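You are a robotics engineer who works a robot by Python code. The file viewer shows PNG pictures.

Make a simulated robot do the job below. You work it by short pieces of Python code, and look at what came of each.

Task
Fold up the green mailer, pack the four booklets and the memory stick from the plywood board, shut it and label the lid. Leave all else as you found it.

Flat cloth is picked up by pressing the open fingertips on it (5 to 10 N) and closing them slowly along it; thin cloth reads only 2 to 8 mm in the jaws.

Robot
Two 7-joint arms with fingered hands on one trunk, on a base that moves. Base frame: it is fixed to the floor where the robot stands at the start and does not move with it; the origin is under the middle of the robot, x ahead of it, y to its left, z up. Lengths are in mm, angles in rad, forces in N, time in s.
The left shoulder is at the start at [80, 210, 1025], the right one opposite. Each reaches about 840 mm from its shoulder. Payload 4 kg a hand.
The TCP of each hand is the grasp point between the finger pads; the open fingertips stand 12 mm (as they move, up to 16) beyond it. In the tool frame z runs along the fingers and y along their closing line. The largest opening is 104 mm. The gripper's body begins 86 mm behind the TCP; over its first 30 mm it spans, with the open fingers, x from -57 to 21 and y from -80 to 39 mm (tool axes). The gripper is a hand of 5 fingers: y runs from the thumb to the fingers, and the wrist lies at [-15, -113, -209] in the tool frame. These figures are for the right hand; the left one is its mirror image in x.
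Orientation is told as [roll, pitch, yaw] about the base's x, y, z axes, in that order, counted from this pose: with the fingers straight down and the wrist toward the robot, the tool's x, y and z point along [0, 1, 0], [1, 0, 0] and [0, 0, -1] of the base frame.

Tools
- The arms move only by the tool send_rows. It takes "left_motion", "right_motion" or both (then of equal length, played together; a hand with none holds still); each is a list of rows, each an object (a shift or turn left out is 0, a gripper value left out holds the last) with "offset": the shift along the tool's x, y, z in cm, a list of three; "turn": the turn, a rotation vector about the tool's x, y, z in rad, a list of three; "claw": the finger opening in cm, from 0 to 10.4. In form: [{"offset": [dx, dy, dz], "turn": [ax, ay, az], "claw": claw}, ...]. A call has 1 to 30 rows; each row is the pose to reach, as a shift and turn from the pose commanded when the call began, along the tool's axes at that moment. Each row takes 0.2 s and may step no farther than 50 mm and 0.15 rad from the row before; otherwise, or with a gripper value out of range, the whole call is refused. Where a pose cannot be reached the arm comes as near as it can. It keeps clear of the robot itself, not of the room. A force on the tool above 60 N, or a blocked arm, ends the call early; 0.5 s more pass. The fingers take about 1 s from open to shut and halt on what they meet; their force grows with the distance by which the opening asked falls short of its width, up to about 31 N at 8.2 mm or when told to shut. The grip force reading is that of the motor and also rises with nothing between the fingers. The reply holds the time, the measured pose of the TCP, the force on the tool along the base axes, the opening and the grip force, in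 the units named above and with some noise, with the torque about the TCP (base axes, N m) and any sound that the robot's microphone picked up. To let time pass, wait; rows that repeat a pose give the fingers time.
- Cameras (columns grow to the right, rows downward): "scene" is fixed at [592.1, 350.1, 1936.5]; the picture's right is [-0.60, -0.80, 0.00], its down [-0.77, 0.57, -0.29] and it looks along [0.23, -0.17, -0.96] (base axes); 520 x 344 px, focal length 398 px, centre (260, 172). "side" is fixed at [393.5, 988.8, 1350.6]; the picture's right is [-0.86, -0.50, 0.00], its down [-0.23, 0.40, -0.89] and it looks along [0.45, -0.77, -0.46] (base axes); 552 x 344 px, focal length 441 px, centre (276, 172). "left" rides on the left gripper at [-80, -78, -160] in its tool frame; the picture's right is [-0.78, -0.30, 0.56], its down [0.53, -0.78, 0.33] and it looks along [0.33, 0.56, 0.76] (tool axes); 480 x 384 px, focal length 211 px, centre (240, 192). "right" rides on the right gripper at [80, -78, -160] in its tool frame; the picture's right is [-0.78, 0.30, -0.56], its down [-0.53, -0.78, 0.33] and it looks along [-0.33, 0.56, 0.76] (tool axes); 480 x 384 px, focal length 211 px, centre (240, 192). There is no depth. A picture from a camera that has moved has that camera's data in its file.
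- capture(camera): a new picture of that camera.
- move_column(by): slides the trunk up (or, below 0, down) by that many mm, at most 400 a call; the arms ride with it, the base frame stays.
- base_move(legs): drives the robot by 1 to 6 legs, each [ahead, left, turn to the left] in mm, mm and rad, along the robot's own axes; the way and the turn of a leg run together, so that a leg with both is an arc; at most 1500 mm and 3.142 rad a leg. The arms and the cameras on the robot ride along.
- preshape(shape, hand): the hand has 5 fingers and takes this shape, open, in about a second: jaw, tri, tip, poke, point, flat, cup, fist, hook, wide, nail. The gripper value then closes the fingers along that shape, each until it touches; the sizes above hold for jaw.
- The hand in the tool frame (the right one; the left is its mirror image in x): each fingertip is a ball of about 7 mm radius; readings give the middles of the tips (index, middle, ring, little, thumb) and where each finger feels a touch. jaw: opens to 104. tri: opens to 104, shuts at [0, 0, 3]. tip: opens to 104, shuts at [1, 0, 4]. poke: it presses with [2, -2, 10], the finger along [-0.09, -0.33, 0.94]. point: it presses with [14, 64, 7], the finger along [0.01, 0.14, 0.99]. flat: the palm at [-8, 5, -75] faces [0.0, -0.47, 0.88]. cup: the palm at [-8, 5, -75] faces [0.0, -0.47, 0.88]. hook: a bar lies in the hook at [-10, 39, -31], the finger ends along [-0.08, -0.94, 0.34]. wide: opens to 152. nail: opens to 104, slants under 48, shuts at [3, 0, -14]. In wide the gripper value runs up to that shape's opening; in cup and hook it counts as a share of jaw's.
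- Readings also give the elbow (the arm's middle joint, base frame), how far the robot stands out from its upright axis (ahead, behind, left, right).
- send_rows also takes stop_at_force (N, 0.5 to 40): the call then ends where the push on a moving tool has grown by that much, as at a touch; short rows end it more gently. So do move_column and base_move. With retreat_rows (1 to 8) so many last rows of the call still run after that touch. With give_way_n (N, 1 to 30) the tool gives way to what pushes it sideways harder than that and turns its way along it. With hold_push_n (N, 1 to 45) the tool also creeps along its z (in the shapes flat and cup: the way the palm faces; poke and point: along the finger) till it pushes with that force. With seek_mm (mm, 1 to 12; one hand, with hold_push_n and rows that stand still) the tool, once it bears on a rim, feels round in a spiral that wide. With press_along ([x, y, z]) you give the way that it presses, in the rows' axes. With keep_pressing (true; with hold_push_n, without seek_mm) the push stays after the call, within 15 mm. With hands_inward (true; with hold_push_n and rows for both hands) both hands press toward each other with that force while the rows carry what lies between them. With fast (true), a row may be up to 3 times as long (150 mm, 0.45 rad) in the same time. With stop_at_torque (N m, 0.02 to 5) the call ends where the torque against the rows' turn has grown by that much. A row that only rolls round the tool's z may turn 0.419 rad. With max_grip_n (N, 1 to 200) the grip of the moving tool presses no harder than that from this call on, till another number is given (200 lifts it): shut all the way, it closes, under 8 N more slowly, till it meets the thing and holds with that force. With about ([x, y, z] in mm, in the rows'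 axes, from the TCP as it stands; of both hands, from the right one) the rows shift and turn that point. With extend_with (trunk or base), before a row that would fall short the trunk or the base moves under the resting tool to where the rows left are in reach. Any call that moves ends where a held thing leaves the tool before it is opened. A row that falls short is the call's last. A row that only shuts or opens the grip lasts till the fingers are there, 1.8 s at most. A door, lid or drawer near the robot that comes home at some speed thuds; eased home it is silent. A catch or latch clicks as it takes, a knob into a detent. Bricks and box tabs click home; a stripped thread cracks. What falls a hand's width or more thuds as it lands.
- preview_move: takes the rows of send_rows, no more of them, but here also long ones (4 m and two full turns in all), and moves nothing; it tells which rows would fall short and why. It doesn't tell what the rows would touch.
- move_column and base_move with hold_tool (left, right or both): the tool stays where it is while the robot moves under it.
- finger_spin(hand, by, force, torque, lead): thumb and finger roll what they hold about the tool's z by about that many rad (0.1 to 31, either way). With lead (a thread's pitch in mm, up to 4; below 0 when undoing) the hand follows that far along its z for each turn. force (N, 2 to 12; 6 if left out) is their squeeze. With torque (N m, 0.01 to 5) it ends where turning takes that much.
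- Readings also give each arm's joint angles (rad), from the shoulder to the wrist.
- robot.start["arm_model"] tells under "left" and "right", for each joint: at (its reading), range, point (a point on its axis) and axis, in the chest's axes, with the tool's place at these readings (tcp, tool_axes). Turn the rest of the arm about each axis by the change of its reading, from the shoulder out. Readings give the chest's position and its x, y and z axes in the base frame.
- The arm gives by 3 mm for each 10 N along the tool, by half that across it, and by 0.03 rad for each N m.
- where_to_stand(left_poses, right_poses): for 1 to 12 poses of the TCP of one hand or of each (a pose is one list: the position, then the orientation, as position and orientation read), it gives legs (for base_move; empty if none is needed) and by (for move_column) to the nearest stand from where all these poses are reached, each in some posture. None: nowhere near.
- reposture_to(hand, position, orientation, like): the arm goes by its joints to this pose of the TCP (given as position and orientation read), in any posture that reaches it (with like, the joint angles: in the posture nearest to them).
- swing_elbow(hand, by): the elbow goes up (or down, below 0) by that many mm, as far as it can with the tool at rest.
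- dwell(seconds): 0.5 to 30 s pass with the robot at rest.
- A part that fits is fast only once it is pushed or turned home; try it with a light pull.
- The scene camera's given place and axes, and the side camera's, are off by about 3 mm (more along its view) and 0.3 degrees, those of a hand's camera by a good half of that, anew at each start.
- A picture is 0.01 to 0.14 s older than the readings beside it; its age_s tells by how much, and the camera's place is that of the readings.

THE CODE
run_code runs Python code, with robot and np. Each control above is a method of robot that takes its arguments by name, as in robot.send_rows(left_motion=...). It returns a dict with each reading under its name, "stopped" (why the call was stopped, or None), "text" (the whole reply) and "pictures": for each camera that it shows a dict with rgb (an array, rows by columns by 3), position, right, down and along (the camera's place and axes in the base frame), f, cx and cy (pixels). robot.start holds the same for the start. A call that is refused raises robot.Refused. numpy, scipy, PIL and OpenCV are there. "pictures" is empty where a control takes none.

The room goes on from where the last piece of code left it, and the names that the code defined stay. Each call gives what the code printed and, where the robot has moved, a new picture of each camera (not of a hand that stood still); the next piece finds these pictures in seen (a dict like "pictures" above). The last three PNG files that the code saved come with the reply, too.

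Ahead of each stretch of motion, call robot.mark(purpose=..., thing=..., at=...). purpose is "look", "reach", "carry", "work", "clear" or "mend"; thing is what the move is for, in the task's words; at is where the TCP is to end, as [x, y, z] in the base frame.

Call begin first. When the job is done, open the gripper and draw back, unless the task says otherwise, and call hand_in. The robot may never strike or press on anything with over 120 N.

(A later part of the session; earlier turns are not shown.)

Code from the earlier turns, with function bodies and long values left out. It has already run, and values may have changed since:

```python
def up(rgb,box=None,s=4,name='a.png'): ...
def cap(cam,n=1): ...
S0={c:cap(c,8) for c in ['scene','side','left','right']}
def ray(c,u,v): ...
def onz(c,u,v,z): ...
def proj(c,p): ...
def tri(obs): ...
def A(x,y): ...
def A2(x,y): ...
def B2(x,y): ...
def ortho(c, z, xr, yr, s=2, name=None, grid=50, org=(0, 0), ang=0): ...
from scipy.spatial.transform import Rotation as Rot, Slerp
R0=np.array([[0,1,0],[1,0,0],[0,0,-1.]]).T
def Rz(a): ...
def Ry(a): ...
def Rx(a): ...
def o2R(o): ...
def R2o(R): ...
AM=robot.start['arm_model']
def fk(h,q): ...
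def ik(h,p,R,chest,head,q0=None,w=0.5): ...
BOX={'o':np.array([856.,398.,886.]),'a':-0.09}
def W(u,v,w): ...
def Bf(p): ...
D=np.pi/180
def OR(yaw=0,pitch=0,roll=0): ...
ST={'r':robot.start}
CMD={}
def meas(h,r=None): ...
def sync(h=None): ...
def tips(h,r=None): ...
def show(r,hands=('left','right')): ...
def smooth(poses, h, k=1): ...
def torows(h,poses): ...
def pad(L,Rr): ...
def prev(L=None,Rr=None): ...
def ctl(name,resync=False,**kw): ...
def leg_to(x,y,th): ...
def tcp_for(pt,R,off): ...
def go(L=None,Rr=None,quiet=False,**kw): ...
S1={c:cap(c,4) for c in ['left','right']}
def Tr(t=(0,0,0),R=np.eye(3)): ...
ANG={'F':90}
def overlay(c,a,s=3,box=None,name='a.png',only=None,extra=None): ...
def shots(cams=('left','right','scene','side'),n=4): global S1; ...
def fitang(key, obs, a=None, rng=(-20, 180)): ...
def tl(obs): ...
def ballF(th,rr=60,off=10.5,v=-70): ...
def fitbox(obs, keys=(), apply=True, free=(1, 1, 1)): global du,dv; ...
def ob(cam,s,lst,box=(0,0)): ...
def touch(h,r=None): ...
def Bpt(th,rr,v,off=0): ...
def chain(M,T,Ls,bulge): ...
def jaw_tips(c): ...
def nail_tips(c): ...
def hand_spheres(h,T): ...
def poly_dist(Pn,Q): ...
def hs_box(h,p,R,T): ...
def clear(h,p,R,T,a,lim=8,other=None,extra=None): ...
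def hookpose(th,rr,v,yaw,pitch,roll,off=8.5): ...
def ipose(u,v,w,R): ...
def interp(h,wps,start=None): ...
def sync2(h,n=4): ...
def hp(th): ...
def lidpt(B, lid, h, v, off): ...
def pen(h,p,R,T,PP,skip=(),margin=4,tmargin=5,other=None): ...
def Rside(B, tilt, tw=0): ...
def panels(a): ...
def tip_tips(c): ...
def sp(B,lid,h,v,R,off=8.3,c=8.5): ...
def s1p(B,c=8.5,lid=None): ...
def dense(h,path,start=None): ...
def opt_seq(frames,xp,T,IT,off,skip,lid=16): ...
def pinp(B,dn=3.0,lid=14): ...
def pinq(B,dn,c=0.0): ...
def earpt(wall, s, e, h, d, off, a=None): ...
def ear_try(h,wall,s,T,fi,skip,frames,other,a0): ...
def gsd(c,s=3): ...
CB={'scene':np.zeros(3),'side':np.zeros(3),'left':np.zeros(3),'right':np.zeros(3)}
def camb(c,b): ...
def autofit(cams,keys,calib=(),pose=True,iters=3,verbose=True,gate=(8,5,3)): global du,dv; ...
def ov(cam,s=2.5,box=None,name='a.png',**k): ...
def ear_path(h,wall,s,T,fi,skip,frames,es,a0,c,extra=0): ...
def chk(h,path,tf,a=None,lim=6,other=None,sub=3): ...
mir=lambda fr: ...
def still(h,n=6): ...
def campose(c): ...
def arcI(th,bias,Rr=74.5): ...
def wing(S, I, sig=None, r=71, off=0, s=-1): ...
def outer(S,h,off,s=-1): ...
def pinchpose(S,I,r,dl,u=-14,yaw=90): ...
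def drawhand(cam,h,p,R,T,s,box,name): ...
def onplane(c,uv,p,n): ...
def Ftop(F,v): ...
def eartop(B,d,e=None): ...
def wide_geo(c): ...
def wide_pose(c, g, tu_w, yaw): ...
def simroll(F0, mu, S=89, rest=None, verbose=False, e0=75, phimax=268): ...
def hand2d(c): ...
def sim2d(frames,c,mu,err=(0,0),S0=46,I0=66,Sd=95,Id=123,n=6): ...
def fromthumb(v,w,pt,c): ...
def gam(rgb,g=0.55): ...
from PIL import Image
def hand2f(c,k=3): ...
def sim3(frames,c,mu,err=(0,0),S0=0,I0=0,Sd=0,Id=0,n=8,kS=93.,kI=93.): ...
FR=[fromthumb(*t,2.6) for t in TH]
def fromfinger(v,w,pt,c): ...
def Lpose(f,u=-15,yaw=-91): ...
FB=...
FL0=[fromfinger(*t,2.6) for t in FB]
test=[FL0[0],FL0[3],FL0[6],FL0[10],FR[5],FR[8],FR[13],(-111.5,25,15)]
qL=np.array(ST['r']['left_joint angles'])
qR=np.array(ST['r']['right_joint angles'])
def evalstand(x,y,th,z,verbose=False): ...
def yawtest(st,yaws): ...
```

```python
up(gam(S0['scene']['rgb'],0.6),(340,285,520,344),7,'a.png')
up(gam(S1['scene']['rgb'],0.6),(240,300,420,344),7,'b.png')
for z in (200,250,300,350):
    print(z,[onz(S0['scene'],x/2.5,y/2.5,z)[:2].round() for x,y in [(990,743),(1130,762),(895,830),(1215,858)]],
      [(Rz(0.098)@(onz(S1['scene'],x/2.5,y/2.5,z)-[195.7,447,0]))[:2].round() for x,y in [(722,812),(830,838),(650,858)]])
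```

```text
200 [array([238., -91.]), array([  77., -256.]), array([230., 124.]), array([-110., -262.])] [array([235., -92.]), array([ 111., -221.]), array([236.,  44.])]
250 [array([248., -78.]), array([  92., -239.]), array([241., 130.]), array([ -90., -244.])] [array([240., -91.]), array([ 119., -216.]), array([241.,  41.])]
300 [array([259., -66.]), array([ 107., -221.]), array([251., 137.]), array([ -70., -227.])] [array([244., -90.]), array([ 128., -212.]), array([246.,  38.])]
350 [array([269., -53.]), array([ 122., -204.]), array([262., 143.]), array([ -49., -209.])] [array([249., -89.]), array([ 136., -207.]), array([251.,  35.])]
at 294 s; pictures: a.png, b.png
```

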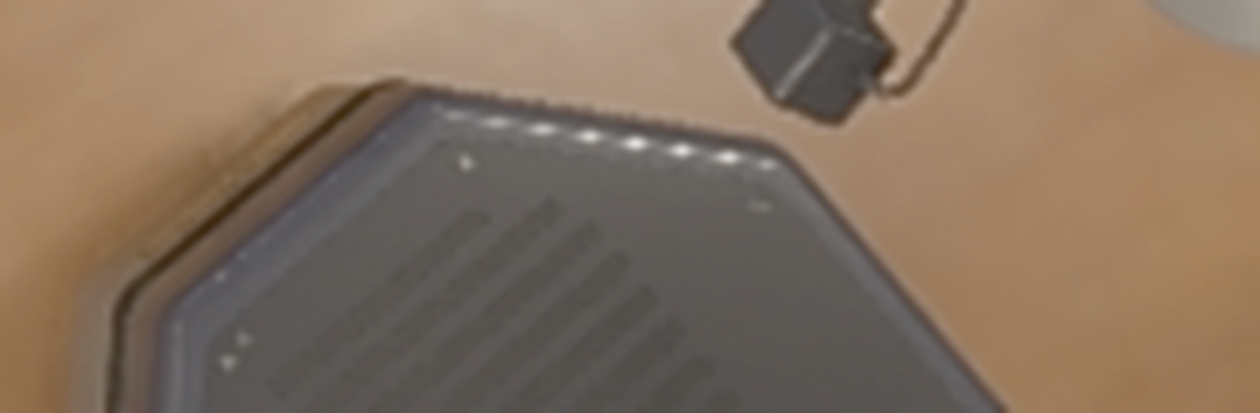

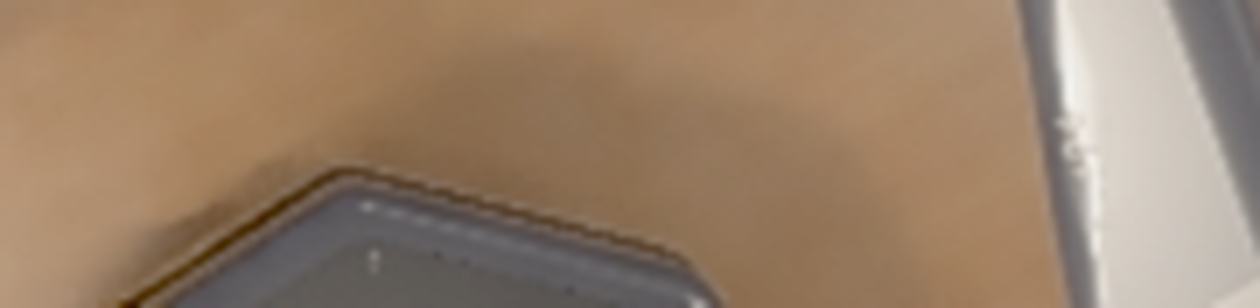

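```python
np.set_printoptions(precision=1,suppress=True,linewidth=200)
FB=[(-262,-40,-55),(-262,-15,-55),(-260,5,-55),(-256,25,-56),(-249,45,-57),(-239,63,-58),(-226,77,-60),(-211,85,-62),(-194,88,-63),(-177,89,-63),(-162,89,-63),(-148,90,-61),(-135,90,-56)]
FL0=[fromfinger(*t,2.6) for t in FB]+FR[4:]
print(np.array([fromfinger(0,0,f[2],2.6)[:2] for f in FR])*-1+np.array(FR)[:,:2])
for mu,err,kS in ((0.5,(0,0),93),(1.0,(0,0),93),(1.3,(0,3),140),(1.0,(0,-3),93)):
    print('mu',mu,err,' t S I sum Nth s_th Nf r_f zf gap floor')
    print(np.c_[np.array(FL0),sim3(FL0,2.6,mu,err,n=6,kS=kS)][5:])
```

```text
[[-177.4   89.9]
 [-162.4   89.9]
 [-147.4   89.9]
 [-134.4   89.9]
 [-121.9   90.4]
 [-111.4   89.9]
 [-101.7   87.1]
 [ -96.    82. ]
 [ -93.1   74. ]
 [ -91.9   63.3]
 [ -92.1   56.8]
 [ -92.5   48.9]
 [ -92.7   40.5]
 [ -92.7   33.5]]
mu 0.5 (0, 0)  t S I sum Nth s_th Nf r_f zf gap floor
[[-253.    48.2  -58.     5.    25.7   21.5   47.2    0.    -1.     0.2   73.   -17.9   99.    56.3]
 [-239.5   61.7  -60.     6.    31.4   25.    56.4    0.    -1.     0.3   64.   -10.1   99.    34.1]
 [-223.9   69.2  -62.     7.    34.2   34.3   68.5    0.    -1.     0.5   42.9    4.    99.    37.5]
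 [-206.6   72.   -63.     8.    42.    38.3   80.3    0.    -1.     0.6   33.2    4.    99.    39.8]
 [-189.6   73.   -63.     9.    51.4   41.7   93.1    0.    -1.     0.9   23.3    4.    99.    40.8]
 [-174.6   73.   -63.    10.    61.6   42.8  104.4    0.    -1.     1.2   14.9    4.    99.    40.8]
 [-161.2   74.4  -61.    11.    71.6   43.2  114.8    0.    -1.     1.5   10.1    4.    34.9   43.3]
 [-149.5   75.7  -56.    12.    80.9   43.4  124.3    0.    -1.     1.8    6.7    4.     9.3   47.2]
 [-138.2   78.2  -48.    13.    89.7   43.3  133.     0.    -1.     1.4    6.     4.    99.    53.6]
 [-128.3   78.6  -45.    14.    91.1   63.8  154.9    0.    -1.     2.5    9.4    4.    99.    54.6]
 [-119.9   77.9  -38.    15.    91.1   84.6  175.6    0.    -1.     2.1   15.3    4.    99.    55.6]
 [-115.5   76.1  -28.    16.    91.    98.8  189.9    0.    -1.     2.    19.2    4.    99.    56.6]
 [-113.4   72.3  -16.    17.    90.5  115.5  206.1    0.    -1.     2.1   22.5    4.    99.    56.6]
 [-112.1   65.5   -5.    18.    88.8  132.3  221.1    0.7   60.     1.9   29.1    4.    99.    53.6]
 [-112.1   60.8    0.    19.    88.3  140.7  229.     0.9   57.1    1.8   32.7    4.    99.    50. ]
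 [-112.2   54.3    4.    20.    87.8  148.4  236.2    1.2   52.1    1.6   38.     4.    99.    42.2]
 [-112.2   46.6    6.    21.    87.3  154.4  241.8    1.4   45.2    1.5   44.5    4.    99.    33.8]
 [-112.2   39.6    6.    22.    86.7  158.   244.8    1.5   38.3    1.3   50.6    4.    99.    26.8]]
mu 1.0 (0, 0)  t S I sum Nth s_th Nf r_f zf gap floor
[[-253.    48.2  -58.     5.    26.6   19.8   46.3    0.    -1.     0.2   73.   -17.9   99.    56.3]
 [-239.5   61.7  -60.     6.    32.2   23.3   55.5    0.    -1.     0.2   63.7  -10.1   99.    34.1]
 [-223.9   69.2  -62.     7.    33.2   36.6   69.8    0.    -1.     0.5   43.4    4.    99.    37.5]
 [-206.6   72.   -63.     8.    33.9   57.2   91.1    0.    -1.     0.7   39.5    4.    99.    39.8]
 [-189.6   73.   -63.     9.    37.    74.5  111.5    0.    -1.     1.    36.8    4.    99.    40.8]
 [-174.6   73.   -63.    10.    46.    81.7  127.7    5.4   74.     0.9   29.7    4.    42.9   40.8]
 [-161.2   74.4  -61.    11.    56.    85.6  141.6    1.4   70.2    1.6   24.9    4.    20.9   43.3]
 [-149.5   75.7  -56.    12.    63.9   91.1  155.     2.    65.8    1.8   23.4    4.    11.    47.2]
 [-138.2   78.2  -48.    13.    72.5   92.1  164.6    1.6   65.1    1.5   22.9    4.     7.5   53.6]
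 [-128.3   78.6  -45.    14.    80.3   90.8  171.1    2.2   63.     1.3   21.6    4.    99.    54.6]
 [-119.9   77.9  -38.    15.    86.6   92.4  179.1    1.5   62.4    1.8   21.2    4.    99.    55.6]
 [-115.5   76.1  -28.    16.    89.7  100.6  190.3    0.    -1.     1.9   21.1    4.    99.    56.6]
 [-113.4   72.3  -16.    17.    91.1  115.4  206.4    0.    -1.     2.    21.7    4.    99.    56.6]
 [-112.1   65.5   -5.    18.    91.   133.2  224.2    0.    -1.     2.    26.     4.    99.    53.6]
 [-112.1   60.8    0.    19.    88.7  140.6  229.4    0.2   57.     1.7   32.     4.    99.    50. ]
 [-112.2   54.3    4.    20.    88.2  148.5  236.6    0.5   52.1    1.6   37.3    4.    99.    42.2]
 [-112.2   46.6    6.    21.    87.7  154.5  242.2    0.8   45.2    1.4   43.9    4.    99.    33.8]
 [-112.2   39.6    6.    22.    87.1  158.1  245.2    1.    38.3    1.3   50.     4.    99.    26.8]]
mu 1.3 (0, 3)  t S I sum Nth s_th Nf r_f zf gap floor
[[-253.    48.2  -58.     5.    24.6   25.    49.6    0.    -1.     0.3   67.7  -10.1   99.    59.3]
 [-239.5   61.7  -60.     6.    30.1   28.9   59.     0.    -1.     0.3   66.9  -10.1   99.    37.1]
 [-223.9   69.2  -62.     7.    31.5   41.5   73.     0.    -1.     0.5   47.2    4.    99.    40.5]
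 [-206.6   72.   -63.     8.    32.1   60.6   92.7    0.    -1.     0.7   44.3    4.    99.    42.8]
 [-189.6   73.   -63.     9.    35.2   75.8  111.     0.    -1.     0.8   41.9    4.    99.    43.8]
 [-174.6   73.   -63.    10.    39.3  105.   144.4   13.3   80.4    0.   -99.     4.    13.2   43.8]
 [-161.2   74.4  -61.    11.    49.   150.8  199.7   40.9   74.     0.   -99.     4.   -27.2   46.3]
 [-149.5   75.7  -56.    12.    65.3   90.7  156.     1.3   68.4    0.   -99.     4.     8.2   50.2]
 [-138.2   78.2  -48.    13.    73.4   90.   163.4    1.4   67.9    0.   -99.     4.     5.6   56.6]
 [-128.3   78.6  -45.    14.    81.    89.6  170.5    1.6   65.8    0.   -99.     4.    99.    57.6]
 [-119.9   77.9  -38.    15.    86.7   89.2  175.9    1.7   65.4    0.   -99.     4.    99.    58.6]
 [-115.5   76.1  -28.    16.    88.8   91.8  180.6    0.9   66.     0.5   22.4    4.    99.    59.6]
 [-113.4   72.3  -16.    17.    89.1  107.3  196.4    0.3   65.9    0.9   23.6    4.    99.    59.6]
 [-112.1   65.5   -5.    18.    89.1  125.6  214.7    0.2   62.9    1.3   26.4    4.    99.    56.6]
 [-112.1   60.8    0.    19.    88.6  135.3  223.9    0.4   60.     1.4   29.3    4.    99.    53. ]
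 [-112.2   54.3    4.    20.    88.1  144.5  232.6    0.8   55.1    1.3   34.1    4.    99.    45.2]
 [-112.2   46.6    6.    21.    87.6  151.5  239.1    1.2   48.2    1.2   40.4    4.    99.    36.8]
 [-112.2   39.6    6.    22.    87.   155.7  242.7    1.5   41.3    1.1   46.4    4.    99.    29.8]]
mu 1.0 (0, -3)  t S I sum Nth s_th Nf r_f zf gap floor
[[-253.    48.2  -58.     5.    26.    19.4   45.4    0.    -1.     0.2   73.   -19.5   99.    53.3]
 [-239.5   61.7  -60.     6.    31.3   23.6   54.9    0.    -1.     0.3   61.7  -10.1   99.    31.1]
 [-223.9   69.2  -62.     7.    32.3   37.4   69.7    0.    -1.     0.5   41.3    4.    99.    34.5]
 [-206.6   72.   -63.     8.    33.1   59.    92.     0.    -1.     0.8   37.3    4.    99.    36.8]
 [-189.6   73.   -63.     9.    36.4   77.   113.4    0.    -1.     1.    34.4    4.    99.    37.8]
 [-174.6   73.   -63.    10.    45.8   85.2  131.     2.6   74.     1.3   27.1    4.    36.7   37.8]
 [-161.2   74.4  -61.    11.    54.5   92.4  146.9    1.7   68.     1.7   24.4    4.    16.3   40.3]
 [-149.5   75.7  -56.    12.    62.7   98.2  160.9    2.1   63.3    1.9   23.     4.     8.    44.2]
 [-138.2   78.2  -48.    13.    71.5   99.4  170.9    1.9   62.4    1.7   22.5    4.     5.9   50.6]
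 [-128.3   78.6  -45.    14.    79.6   98.4  177.9    2.7   60.1    1.5   21.2    4.     6.3   51.6]
 [-119.9   77.9  -38.    15.    86.2   99.9  186.1    2.    59.4    2.    20.8    4.    99.    52.6]
 [-115.5   76.1  -28.    16.    89.7  107.7  197.4    0.    -1.     2.    20.7    4.    99.    53.6]
 [-113.4   72.3  -16.    17.    91.   121.4  212.4    0.    -1.     2.1   22.2    4.    99.    53.6]
 [-112.1   65.5   -5.    18.    90.7  137.2  227.9    0.    -1.     1.9   27.8    4.    99.    50.6]
 [-112.1   60.8    0.    19.    88.6  143.8  232.3    0.3   54.     1.7   34.     4.    99.    47. ]
 [-112.2   54.3    4.    20.    88.   150.8  238.7    0.6   49.1    1.5   39.6    4.    99.    39.2]
 [-112.2   46.6    6.    21.    87.5  156.1  243.6    0.9   42.2    1.4   46.5    4.    99.    30.8]
 [-112.2   39.6    6.    22.    86.8  159.4  246.2    1.1   35.3    1.3   52.8    4.    99.    23.8]]
at 294 s; pictures: none, as the robot has not moved
```

```python
FB=[(-262,-40,-55),(-262,-15,-56),(-260,5,-57),(-255,24,-58),(-246,41,-60),(-232,52,-61),(-216,59,-61),(-201,67,-60),(-186,76,-59),(-170,83,-57),(-153,87,-55),(-137,89,-52)]
FL0=[fromfinger(*t,2.6) for t in FB]+FR[4:]
for mu,err,kS in ((0.5,(0,0),93),(1.0,(0,0),93),(1.3,(0,3),140),(1.0,(0,-3),93)):
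    print('mu',mu,err,' t S I sum Nth s_th Nf r_f zf gap floor')
    print(np.c_[np.array(FL0),sim3(FL0,2.6,mu,err,n=6,kS=kS)][2:17])
```

```text
mu 0.5 (0, 0)  t S I sum Nth s_th Nf r_f zf gap floor
[[-274.2   -9.6  -57.     2.    10.6    8.4   19.     0.    -1.     0.1   73.   -27.3   99.    99. ]
 [-269.     9.2  -58.     3.    15.1   12.7   27.9    0.    -1.     0.2   73.   -24.2   99.    99. ]
 [-259.5   25.7  -60.     4.    19.8   17.    36.9    0.    -1.     0.2   73.   -24.2   99.    34.3]
 [-245.2   36.4  -61.     5.    22.4   25.4   47.7    0.    -1.     0.3   54.4  -10.1   99.     9.4]
 [-229.2   43.4  -61.     6.    29.7   26.8   56.5    0.    -1.     0.4   44.5  -10.1   99.    13.8]
 [-214.5   51.7  -60.     7.    37.    30.3   67.4    0.    -1.     0.5   38.1  -10.1   99.    21. ]
 [-199.7   60.9  -59.     8.    47.9   30.5   78.3    0.    -1.     0.8   15.9    4.    99.    30.8]
 [-184.2   68.4  -57.     9.    59.1   30.7   89.8    0.    -1.     0.9   12.     4.    99.    39.4]
 [-167.7   72.9  -55.    10.    70.9   30.8  101.6    0.    -1.     1.2    8.1    4.    79.9   45.1]
 [-152.5   75.7  -52.    11.    81.9   30.7  112.6    0.    -1.     1.1    5.7    4.    12.3   49.6]
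 [-138.2   78.2  -48.    12.    91.1   32.2  123.3    0.    -1.     1.7    6.3    4.    99.    53.6]
 [-128.3   78.6  -45.    13.    91.1   63.6  154.7    0.    -1.     2.5    9.4    4.    99.    54.6]
 [-119.9   77.9  -38.    14.    91.1   84.6  175.6    0.    -1.     2.1   15.3    4.    99.    55.6]
 [-115.5   76.1  -28.    15.    91.    98.8  189.9    0.    -1.     2.    19.2    4.    99.    56.6]
 [-113.4   72.3  -16.    16.    90.6  115.5  206.1    0.    -1.     2.1   22.5    4.    99.    56.6]]
mu 1.0 (0, 0)  t S I sum Nth s_th Nf r_f zf gap floor
[[-274.2   -9.6  -57.     2.    10.8    8.    18.8    0.    -1.     0.1   73.   -27.3   99.    99. ]
 [-269.     9.2  -58.     3.    15.5   12.1   27.6    0.    -1.     0.1   73.   -24.2   99.    99. ]
 [-259.5   25.7  -60.     4.    20.4   16.    36.4    0.    -1.     0.2   73.   -24.2   99.    34.3]
 [-245.2   36.4  -61.     5.    21.3   27.6   48.9    0.    -1.     0.3   54.8  -10.1   99.     9.4]
 [-229.2   43.4  -61.     6.    22.9   42.3   65.2    0.    -1.     0.5   48.2  -10.1   99.    13.8]
 [-214.5   51.7  -60.     7.    27.3   59.1   86.5    0.    -1.     1.1   26.7    4.    99.    21. ]
 [-199.7   60.9  -59.     8.    35.6   68.6  104.3    0.    -1.     1.3   24.4    4.    99.    30.8]
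 [-184.2   68.4  -57.     9.    45.1   76.2  121.3    0.    -1.     1.5   22.4    4.    99.    39.4]
 [-167.7   72.9  -55.    10.    55.2   83.9  139.1    0.    -1.     1.7   20.4    4.    23.2   45.1]
 [-152.5   75.7  -52.    11.    65.4   88.4  153.8    0.    -1.     1.9   19.     4.    11.    49.6]
 [-138.2   78.2  -48.    12.    75.8   87.9  163.6    0.    -1.     1.2   18.4    4.     7.1   53.6]
 [-128.3   78.6  -45.    13.    82.9   86.8  169.7    0.    -1.     1.2   18.1    4.    99.    54.6]
 [-119.9   77.9  -38.    14.    89.    88.7  177.7    0.    -1.     1.9   18.     4.    99.    55.6]
 [-115.5   76.1  -28.    15.    91.1   98.8  189.9    0.    -1.     1.9   19.     4.    99.    56.6]
 [-113.4   72.3  -16.    16.    91.1  115.2  206.2    0.    -1.     2.    21.6    4.    99.    56.6]]
mu 1.3 (0, 3)  t S I sum Nth s_th Nf r_f zf gap floor
[[-274.2   -9.6  -57.     2.     9.8   11.5   21.3    0.    -1.     0.1   73.   -25.7   99.    99. ]
 [-269.     9.2  -58.     3.    14.    16.4   30.4    0.    -1.     0.1   73.   -22.6   99.    99. ]
 [-259.5   25.7  -60.     4.    18.7   20.7   39.4    0.    -1.     0.2   73.   -21.1   99.    37.3]
 [-245.2   36.4  -61.     5.    18.5   35.3   53.8    0.    -1.     0.4   58.3  -10.1   99.    12.4]
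 [-229.2   43.4  -61.     6.    18.3   54.    72.3    0.    -1.     0.8   36.8    4.    99.    16.8]
 [-214.5   51.7  -60.     7.    22.8   68.7   91.5    0.    -1.     1.    34.3    4.    99.    24. ]
 [-199.7   60.9  -59.     8.    31.3   75.3  106.6    0.    -1.     1.1   32.4    4.    99.    33.8]
 [-184.2   68.4  -57.     9.    40.7   80.6  121.3    0.    -1.     1.2   30.8    4.    99.    42.4]
 [-167.7   72.9  -55.    10.    50.6   86.1  136.6    4.4   74.     1.3   29.     4.    27.2   48.1]
 [-152.5   75.7  -52.    11.    62.4   87.   149.3    2.    71.3    1.4   25.3    4.    13.9   52.6]
 [-138.2   78.2  -48.    12.    72.9   85.4  158.4    2.4   68.     1.1   24.2    4.     8.8   56.6]
 [-128.3   78.6  -45.    13.    80.6   83.6  164.2    2.6   65.9    1.1   22.9    4.    99.    57.6]
 [-119.9   77.9  -38.    14.    86.6   85.5  172.1    1.9   65.4    1.6   22.6    4.    99.    58.6]
 [-115.5   76.1  -28.    15.    89.3   93.9  183.2    0.    -1.     1.6   22.4    4.    99.    59.6]
 [-113.4   72.3  -16.    16.    90.8  109.1  199.9    0.    -1.     1.9   21.9    4.    99.    59.6]]
mu 1.0 (0, -3)  t S I sum Nth s_th Nf r_f zf gap floor
[[-274.2   -9.6  -57.     2.    10.2    7.4   17.6    0.    -1.     0.1   73.   -27.3   99.    99. ]
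 [-269.     9.2  -58.     3.    14.9   11.6   26.5    0.    -1.     0.1   73.   -25.7   99.    99. ]
 [-259.5   25.7  -60.     4.    19.6   15.9   35.5    0.    -1.     0.2   73.   -25.7   99.    31.3]
 [-245.2   36.4  -61.     5.    20.7   27.1   47.8    0.    -1.     0.3   53.1  -10.1   99.     6.4]
 [-229.2   43.4  -61.     6.    23.5   39.3   62.8    0.    -1.     0.5   45.3  -10.1   99.    10.8]
 [-214.5   51.7  -60.     7.    27.8   57.4   85.2    0.    -1.     1.2   23.4    4.    99.    18. ]
 [-199.7   60.9  -59.     8.    36.    69.2  105.2    0.    -1.     1.5   20.9    4.    99.    27.8]
 [-184.2   68.4  -57.     9.    45.6   78.6  124.2    0.    -1.     1.8   18.7    4.    50.7   36.4]
 [-167.7   72.9  -55.    10.    56.1   88.1  144.2    0.    -1.     2.2   16.5    4.    18.    42.1]
 [-152.5   75.7  -52.    11.    66.7   93.8  160.5    0.    -1.     2.4   14.9    4.     8.    46.6]
 [-138.2   78.2  -48.    12.    77.4   93.8  171.1    0.    -1.     1.7   14.2    4.     6.    50.6]
 [-128.3   78.6  -45.    13.    84.7   92.7  177.4    0.    -1.     1.7   13.9    4.    99.    51.6]
 [-119.9   77.9  -38.    14.    91.1   94.7  185.8    0.    -1.     2.3   13.9    4.    99.    52.6]
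 [-115.5   76.1  -28.    15.    91.1  105.9  196.9    0.    -1.     2.1   18.5    4.    99.    53.6]
 [-113.4   72.3  -16.    16.    91.   121.3  212.3    0.    -1.     2.1   22.1    4.    99.    53.6]]
at 294 s; pictures: none, as the robot has not moved
```

```python
FB=[(-264,-34,-54),(-264,-15,-55),(-262,5,-56),(-256,24,-58),(-246,41,-59),(-232,52,-60),(-216,59,-60),(-201,67,-60),(-186,76,-60),(-170,83,-59),(-153,87,-56),(-137,89,-52)]
YW=[-72,-73,-76,-80,-84,-88,-91,-91,-91,-91,-91,-91]
LT=lambda c,i=1:jaw_tips(c)[i]*[-1,1,1]
def Lf(f,yaw,u=-4):   # pose from the middle fingertip
    R=OR(yaw,f[2],0); return tcp_for(W(u,-f[0],f[1]),R,LT(2.6)),R
def Lpath(): return [Lf(f,y) for f,y in zip(FB,YW)]+[Lpose(f) for f in FR[4:]]
np.set_printoptions(precision=2,suppress=True,linewidth=200)
def evalstand(x,y,th,z,verbose=False):
    ch=np.array([x-1.3,y+2.6,z]); q=np.array([1.1,.5,-.7,.7,2,-1.8,-2]); o=[]
    for p,R in Lpath():
        q,e,m=ik('left',p,R,ch,th,q); o.append((e,m,q[3]))
        if verbose: print(Bf(p),q,round(e),round(m,2))
    q,e,m=ik('right',W(-13,-105,13),OR(88,3,0),ch,th,qR)
    o=np.array(o); print((x,y,th,z),'L err',o[:,0].max().round(0),'marg',o[:9,1],'elbow',o[0,2].round(2),'R',q,round(m,2))
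for st in [(325,650,-.36,1224),(325,680,-.36,1224),(330,700,-.36,1224),(330,700,-.40,1224),(330,700,-.30,1224)]: evalstand(*st)
evalstand(330,690,-.36,1224,True)
c=S1['left']; print([onz(c,x/2,y/2,z).round() for x,y in [(190,185),(70,465)] for z in (750,900)])
```

```text
(325, 650, -0.36, 1224) L err 0.0 marg [0.3  0.3  0.27 0.22 0.19 0.16 0.15 0.2  0.24] elbow 0.72 R [ 0.62  1.31 -1.63  1.21 -1.24  1.16  1.95] 0.85
(325, 680, -0.36, 1224) L err 0.0 marg [0.36 0.35 0.32 0.28 0.25 0.22 0.21 0.25 0.29] elbow 0.78 R [ 0.65  1.29 -1.58  1.15 -1.26  1.22  1.88] 0.78
(330, 700, -0.36, 1224) L err 0.0 marg [0.4  0.39 0.36 0.32 0.29 0.26 0.25 0.29 0.33] elbow 0.84 R [ 0.68  1.3  -1.6   1.13 -1.23  1.24  1.83] 0.76
(330, 700, -0.4, 1224) L err 0.0 marg [0.38 0.37 0.35 0.31 0.28 0.26 0.25 0.29 0.32] elbow 0.86 R [ 0.61  1.28 -1.55  1.08 -1.26  1.27  1.82] 0.74
(330, 700, -0.3, 1224) L err 0.0 marg [0.42 0.41 0.38 0.33 0.3  0.26 0.25 0.29 0.33] elbow 0.8 R [ 0.79  1.32 -1.64  1.19 -1.21  1.22  1.84] 0.79
[-19.09 274.86 -47.83] [ 1.04  0.48 -0.74  0.82  1.91 -1.63 -1.93] 0 0.38
[-18.83 274.89 -29.09] [ 1.06  0.49 -0.77  0.87  1.94 -1.64 -1.88] 0 0.37
[-18.18 273.41  -9.34] [ 1.06  0.53 -0.81  0.88  1.99 -1.66 -1.85] 0 0.34
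[-17.26 267.87   9.16] [ 1.01  0.59 -0.83  0.85  2.06 -1.71 -1.83] 0 0.3
[-16.37 258.5   25.92] [ 0.97  0.63 -0.84  0.83  2.11 -1.74 -1.81] 0 0.27
[-15.46 245.07  36.68] [ 0.9   0.67 -0.84  0.8   2.14 -1.77 -1.8 ] 0 0.24
[-14.76 229.65  43.68] [ 0.85  0.69 -0.84  0.79  2.16 -1.77 -1.79] 0 0.24
[-14.76 214.65  51.68] [ 0.84  0.66 -0.83  0.86  2.15 -1.73 -1.75] 0 0.27
[-14.76 199.65  60.68] [ 0.83  0.64 -0.81  0.92  2.13 -1.7  -1.71] 0 0.31
[-14.76 183.92  67.92] [ 0.81  0.63 -0.81  0.98  2.11 -1.65 -1.67] 0 0.36
[-14.75 167.69  72.66] [ 0.81  0.62 -0.82  1.06  2.07 -1.59 -1.62] 0 0.42
[-14.73 152.65  75.7 ] [ 0.8   0.63 -0.86  1.14  2.01 -1.53 -1.56] 0 0.48
[-15.   138.21  78.2 ] [ 0.79  0.64 -0.89  1.2   1.96 -1.47 -1.5 ] 0 0.54
[-15.   128.33  78.56] [ 0.79  0.66 -0.91  1.24  1.92 -1.43 -1.45] 0 0.58
[-15.  119.9  77.9] [ 0.79  0.72 -0.99  1.3   1.86 -1.36 -1.35] 0 0.64
[-15.   115.54  76.13] [ 0.79  0.83 -1.1   1.37  1.78 -1.3  -1.21] 0 0.71
[-15.   113.38  72.34] [ 0.75  0.97 -1.22  1.42  1.69 -1.25 -1.03] 0 0.75
[-15.   112.14  65.54] [ 0.68  1.1  -1.31  1.43  1.62 -1.24 -0.88] 0 0.76
[-15.   112.13  60.75] [ 0.65  1.16 -1.35  1.43  1.59 -1.25 -0.82] 0 0.76
[-15.   112.18  54.3 ] [ 0.61  1.19 -1.38  1.41  1.55 -1.26 -0.77] 0 0.75
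[-15.   112.15  46.57] [ 0.59  1.19 -1.4   1.4   1.53 -1.26 -0.76] 0 0.75
[-15.   112.15  39.57] [ 0.59  1.17 -1.4   1.4   1.52 -1.26 -0.77] 0 0.75
(330, 690, -0.36, 1224) L err 0.0 marg [0.38 0.37 0.34 0.3  0.27 0.24 0.24 0.27 0.31] elbow 0.82 R [ 0.67  1.28 -1.57  1.15 -1.27  1.25  1.86] 0.76
[array([2276., 2121.,  750.]), array([1614., 1401.,  900.]), array([1103., 2189.,  750.]), array([ 948., 1440.,  900.])]
at 294 s; pictures: none, as the robot has not moved
```

```python
STD=(325,685,-0.35)
def ride_inv(p,R,std):
    x0,y0,t0=ST['r']['robot x, y, heading']; M=Rz(t0-std[2])
    return np.array([x0,y0,0])+M@(p-np.array([std[0],std[1],0])),M@R
pre=(W(-30,325,60),OR(-68,-50,0))
pr,Rr_=ride_inv(*pre,STD); print(pr,Bf(pr),Rot.from_matrix(Rz(-BOX['a'])@Rr_@R0.T).as_euler('ZYX')/D)
p0,Ra=CMD['left']
Lp=interp('left',[(p0+[0,0,30],Ra,15.2,2),(W(-60,125,125),OR(12,-14,0),11,3),(W(-125,180,115),OR(-22,-34,0),6,4),(pr,Rr_,2.6,4)])
pR,RR=CMD['right']
Rp=interp('right',[(pR+[0,0,2],RR,2.2,1),(W(-13,-104,26),OR(90,4,0),10.4,5)])
print(len(Lp)); 
def wide_tips(c): 
    if c<=10.4: return jaw_tips(c)
    s=(c-10.4)/4.8; return jaw_tips(10.4)*(1-s)+s*np.array([[6.3,81.5,-14.2],[-11,83.3,-13.9],[-27,84.3,-18],[-46.2,77.6,-37.1],[0,-85.1,-17]])
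print(chk('left',Lp[2:],wide_tips,ANG,15)); print(chk('right',Rp[1:],jaw_tips,ANG,10))
r=prev(Lp,Rp)
```

```text
[679.96 683.65 941.  ] [-170.81  176.15   60.  ] [-53.56 -50.    -0.  ]
16
{'mid3/eBL': (4, 0), 'th3/F': (9, 0), 'idx3/eBL': (10, 0), 'ring3/eBL': (14, 0)}
{'idx3/base': (2, 0), 'mid3/base': (2, 0), 'ring3/base': (5, 0), 'wrist/fR': (9, 0)}
every row is in reach
left fingertips at the last pose, as now bent (base frame): [[690.0, 643.0, 1013.0], [706.0, 648.0, 1013.0], [720.0, 657.0, 1016.0], [730.0, 683.0, 1024.0], [654.0, 747.0, 887.0]]
right fingertips at the last pose, as now bent (base frame): [[761.0, 387.0, 902.0], [778.0, 383.0, 904.0], [794.0, 379.0, 907.0], [809.0, 375.0, 918.0], [762.0, 363.0, 906.0]]
at 294 s; pictures: scene, side
```

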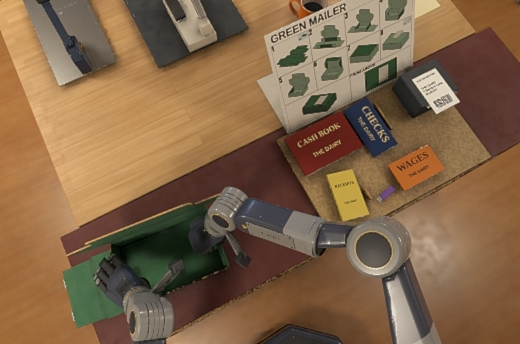

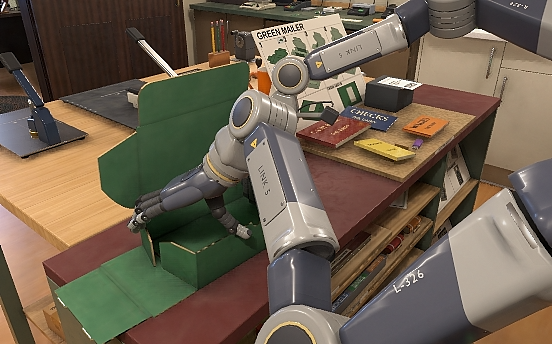

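```python
np.set_printoptions(precision=1,suppress=True,linewidth=200)
robot.mark(purpose='reach',thing='left side wall of the green mailer',at=pre[0].round().tolist())
r=go(Lp,Rp)
print(r['left_fingertips'],jaw_tips(2.6))
if not r['stopped']:
    r=ctl('base_move',True,legs=[leg_to(*STD)],hold_tool='right')
    print(r['robot x, y, heading'],r['chest position'],r['left_joint angles'],r['right_joint angles'])
```

```text
t 297.5 stopped: None
  left box [-171.3  179.    59.4] ypr [-53.6 -50.    0.1] F [ 0.3 -0.4 -0.5] w 27.8 g 5.1 lag [ 0.5 -2.8  0.6]
  right box [ -10.5 -104.5   26.3] ypr [89.7  4.1 -0.2] F [-0.1  0.1 -1.4] w 102.8 g 0.0 lag [-2.5  0.5 -0.3]
  > left joints allow a turn about the tool's z of: [1.745, -4.014]
  > right joints allow a turn about the tool's z of: [0.524, -0.698]
[[-6.4, 18.8, 4.7], [11.0, 22.8, 4.3], [27.5, 21.2, 0.4], [43.1, 23.4, -11.9], [-0.2, -20.1, 3.2]] [[  6.   19.9   3.8]
 [-11.   20.    4. ]
 [-27.1  20.9   0. ]
 [-42.2  21.8 -13.8]
 [  0.  -20.7   2.8]]
t 303.2 stopped: None
  left box [-31.1 320.1  59.9] ypr [-67.8 -50.1   0.1] F [-0.5 -0.  -0.1] w 27.4 g 0.0 lag [0. 0. 0.]
  right box [ -11.9 -108.6   25.4] ypr [89.9  4.4  0.1] F [-0.5  0.3 -0.1] w 102.8 g 0.0 lag [0. 0. 0.]
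[318.7, 682.9, -0.34] [323.6, 680.4, 1225.1] [1.41, 0.616, -1.072, 1.23, 2.053, -1.52, -1.583] [0.6, 1.604, -2.014, 1.169, -0.737, 1.016, 1.702]
at 303 s; pictures: scene, right, left, side
```

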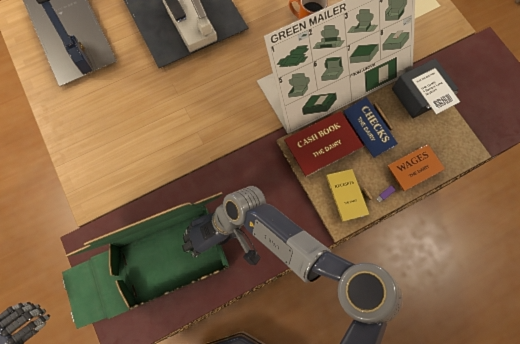

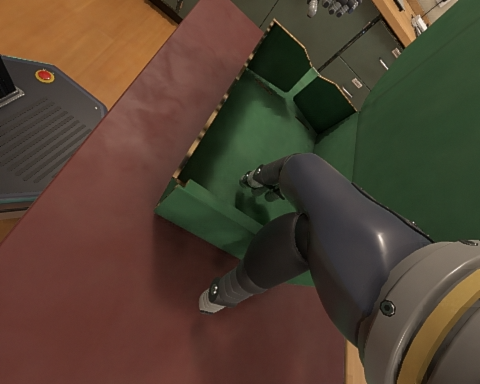

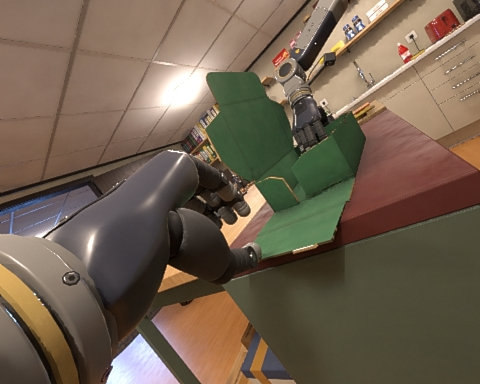

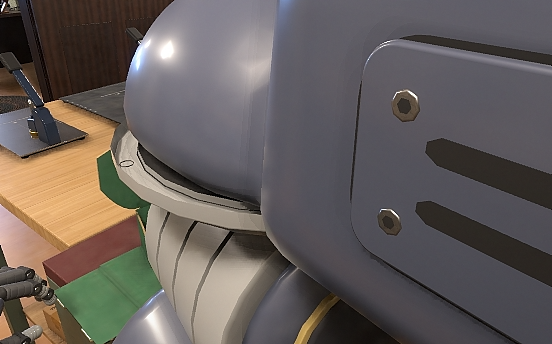

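```python
shots(n=4)
autofit(['scene','left','right'],['F','B','lid','eFL','eBL','T','SL'],(),1)
ov('scene',5,(50,170,250,344),'a.png')
ov('left',4,(190,50,400,290),'b.png')
ov('right',4,(140,0,400,270),'c.png')
```

```text
[806.6 470.7 881. ] -0.2331 {'F': 85.3, 'B': 92.4, 'lid': 8.1, 'eFL': 96.5, 'eBL': 80.4, 'T': 1.3, 'SL': 0.6} {'scene': 231, 'left': 244, 'right': 138} med 0.59 {}
at 303 s; pictures: a.png, b.png, c.png
```

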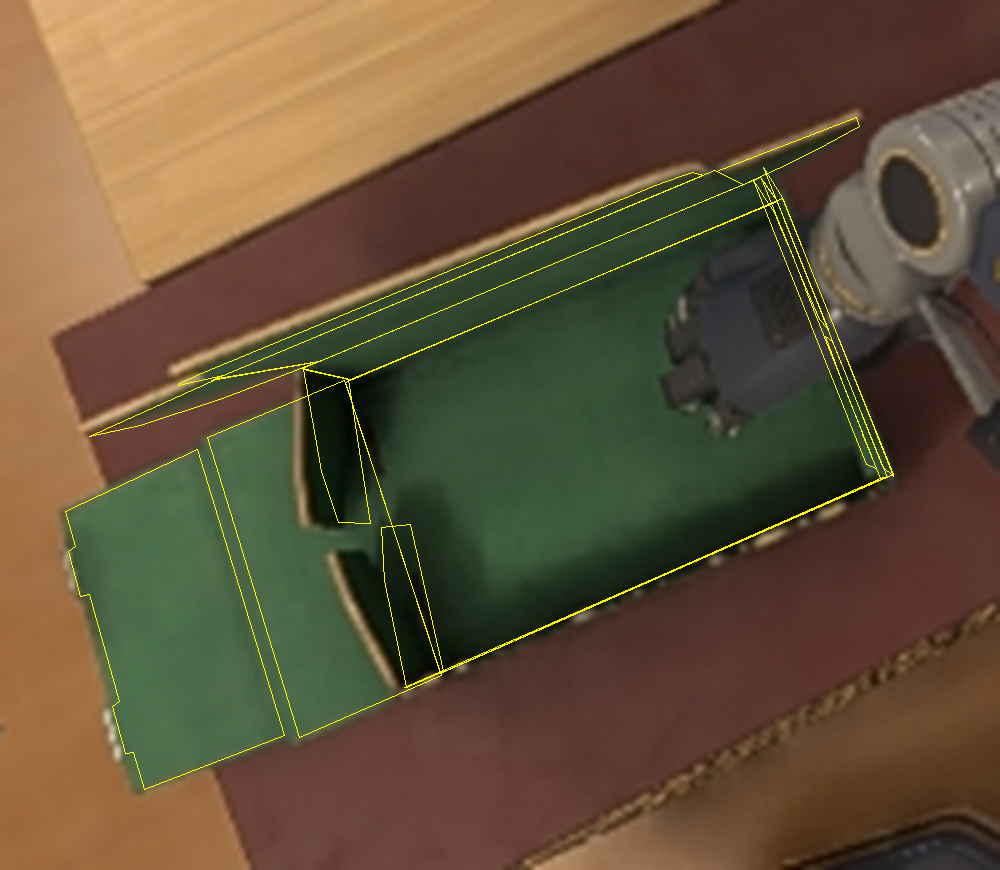

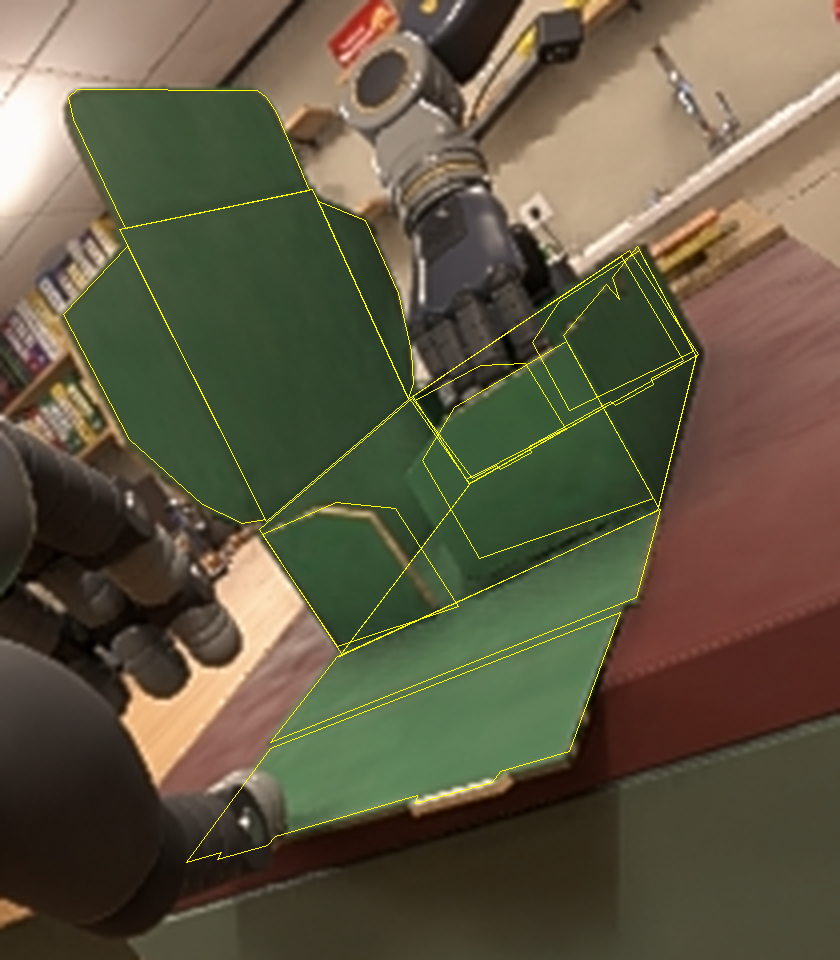

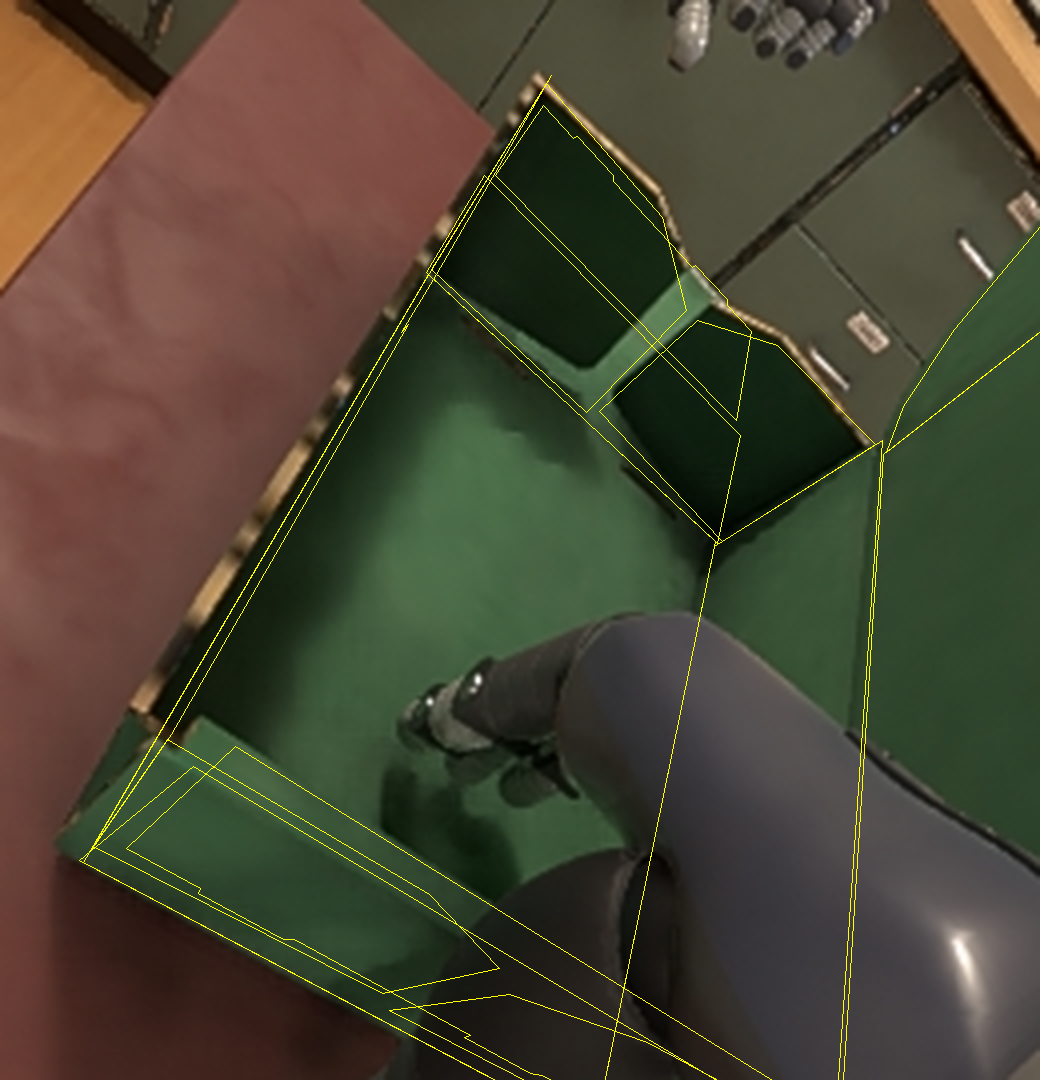

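```python
ANG.update(eFL=78,eBL=72,SL=0,F=85,B=87)
o_,a_=BOX['o'].copy(),BOX['a']
for cams in (['scene'],['left','right'],['left','right','scene']):
    BOX['o'],BOX['a']=o_.copy(),a_
    autofit(cams,['F','B','lid','T'],('scene',) if len(cams)==3 else (),1)
cs=camb(S1['scene'],CB['scene']); cl=S1['left']; cr=S1['right']
f=lambda c,x,y,s,b,z:Bf(onz(c,b[0]+x/s,b[1]+y/s,z))
print('counter end scene',[f(cs,x,y,5,(50,170),881) for x,y in [(52,338),(108,490),(213,770),(250,868)]])
print('wing corners scene',[f(cs,x,y,5,(50,170),883) for x,y in [(60,512),(139,795)]])
print('counter end left',[f(cl,x,y,4,(190,50),881) for x,y in [(605,682),(838,597)]], 'wing corner',f(cl,572,752,4,(190,50),883),f(cl,659,511,4,(190,50),883))
print('slots right',[f(cr,x,y,4,(140,0),882) for x,y in [(461,317),(526,376),(622,464),(674,516)]],'counter',[f(cr,x,y,4,(140,0),881) for x,y in [(360,0),(493,127)]])
ov('scene',5,(50,170,250,344),'a.png')
ov('left',4,(190,50,400,290),'b.png')
ov('right',4,(140,0,400,270),'c.png')
```

```text
[807.5 471.5 881. ] -0.2314 {'F': 85.1, 'B': 89.9, 'lid': 6.8, 'T': 1.3} {'scene': 208} med 0.47 {}
[806.4 470.5 881. ] -0.2356 {'F': 84.8, 'B': 93.8, 'lid': 5.7, 'T': 0.4} {'left': 247, 'right': 130} med 0.61 {}
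[806.4 470.4 881. ] -0.2343 {'F': 85.2, 'B': 91.9, 'lid': 8.8, 'T': -0.1} {'left': 246, 'right': 127, 'scene': 232} med 0.56 {'scene': array([ 4.2, -7.2, 12.8])}
counter end scene [array([164.5, 260.9,   0. ]), array([ 75.9, 254.8,   0. ]), array([-78.2, 243.5,   0. ]), array([-129.4,  239.6,    0. ])]
wing corners scene [array([ 74.5, 279.9,   2. ]), array([-75., 280.,   2.])]
counter end left [array([-75.4, 240.3,   0. ]), array([-130.9,  237.2,    0. ])] wing corner [-73.4 274.1   2. ] [-80.4 127.2   2. ]
slots right [array([-61.5, 117.7,   1. ]), array([-29.3, 118.3,   1. ]), array([ 23. , 118.8,   1. ]), array([ 54.4, 116.9,   1. ])] counter [array([-154.5,  227.2,    0. ]), array([-86.9, 233.8,   0. ])]
at 303 s; pictures: a.png, b.png, c.png
```

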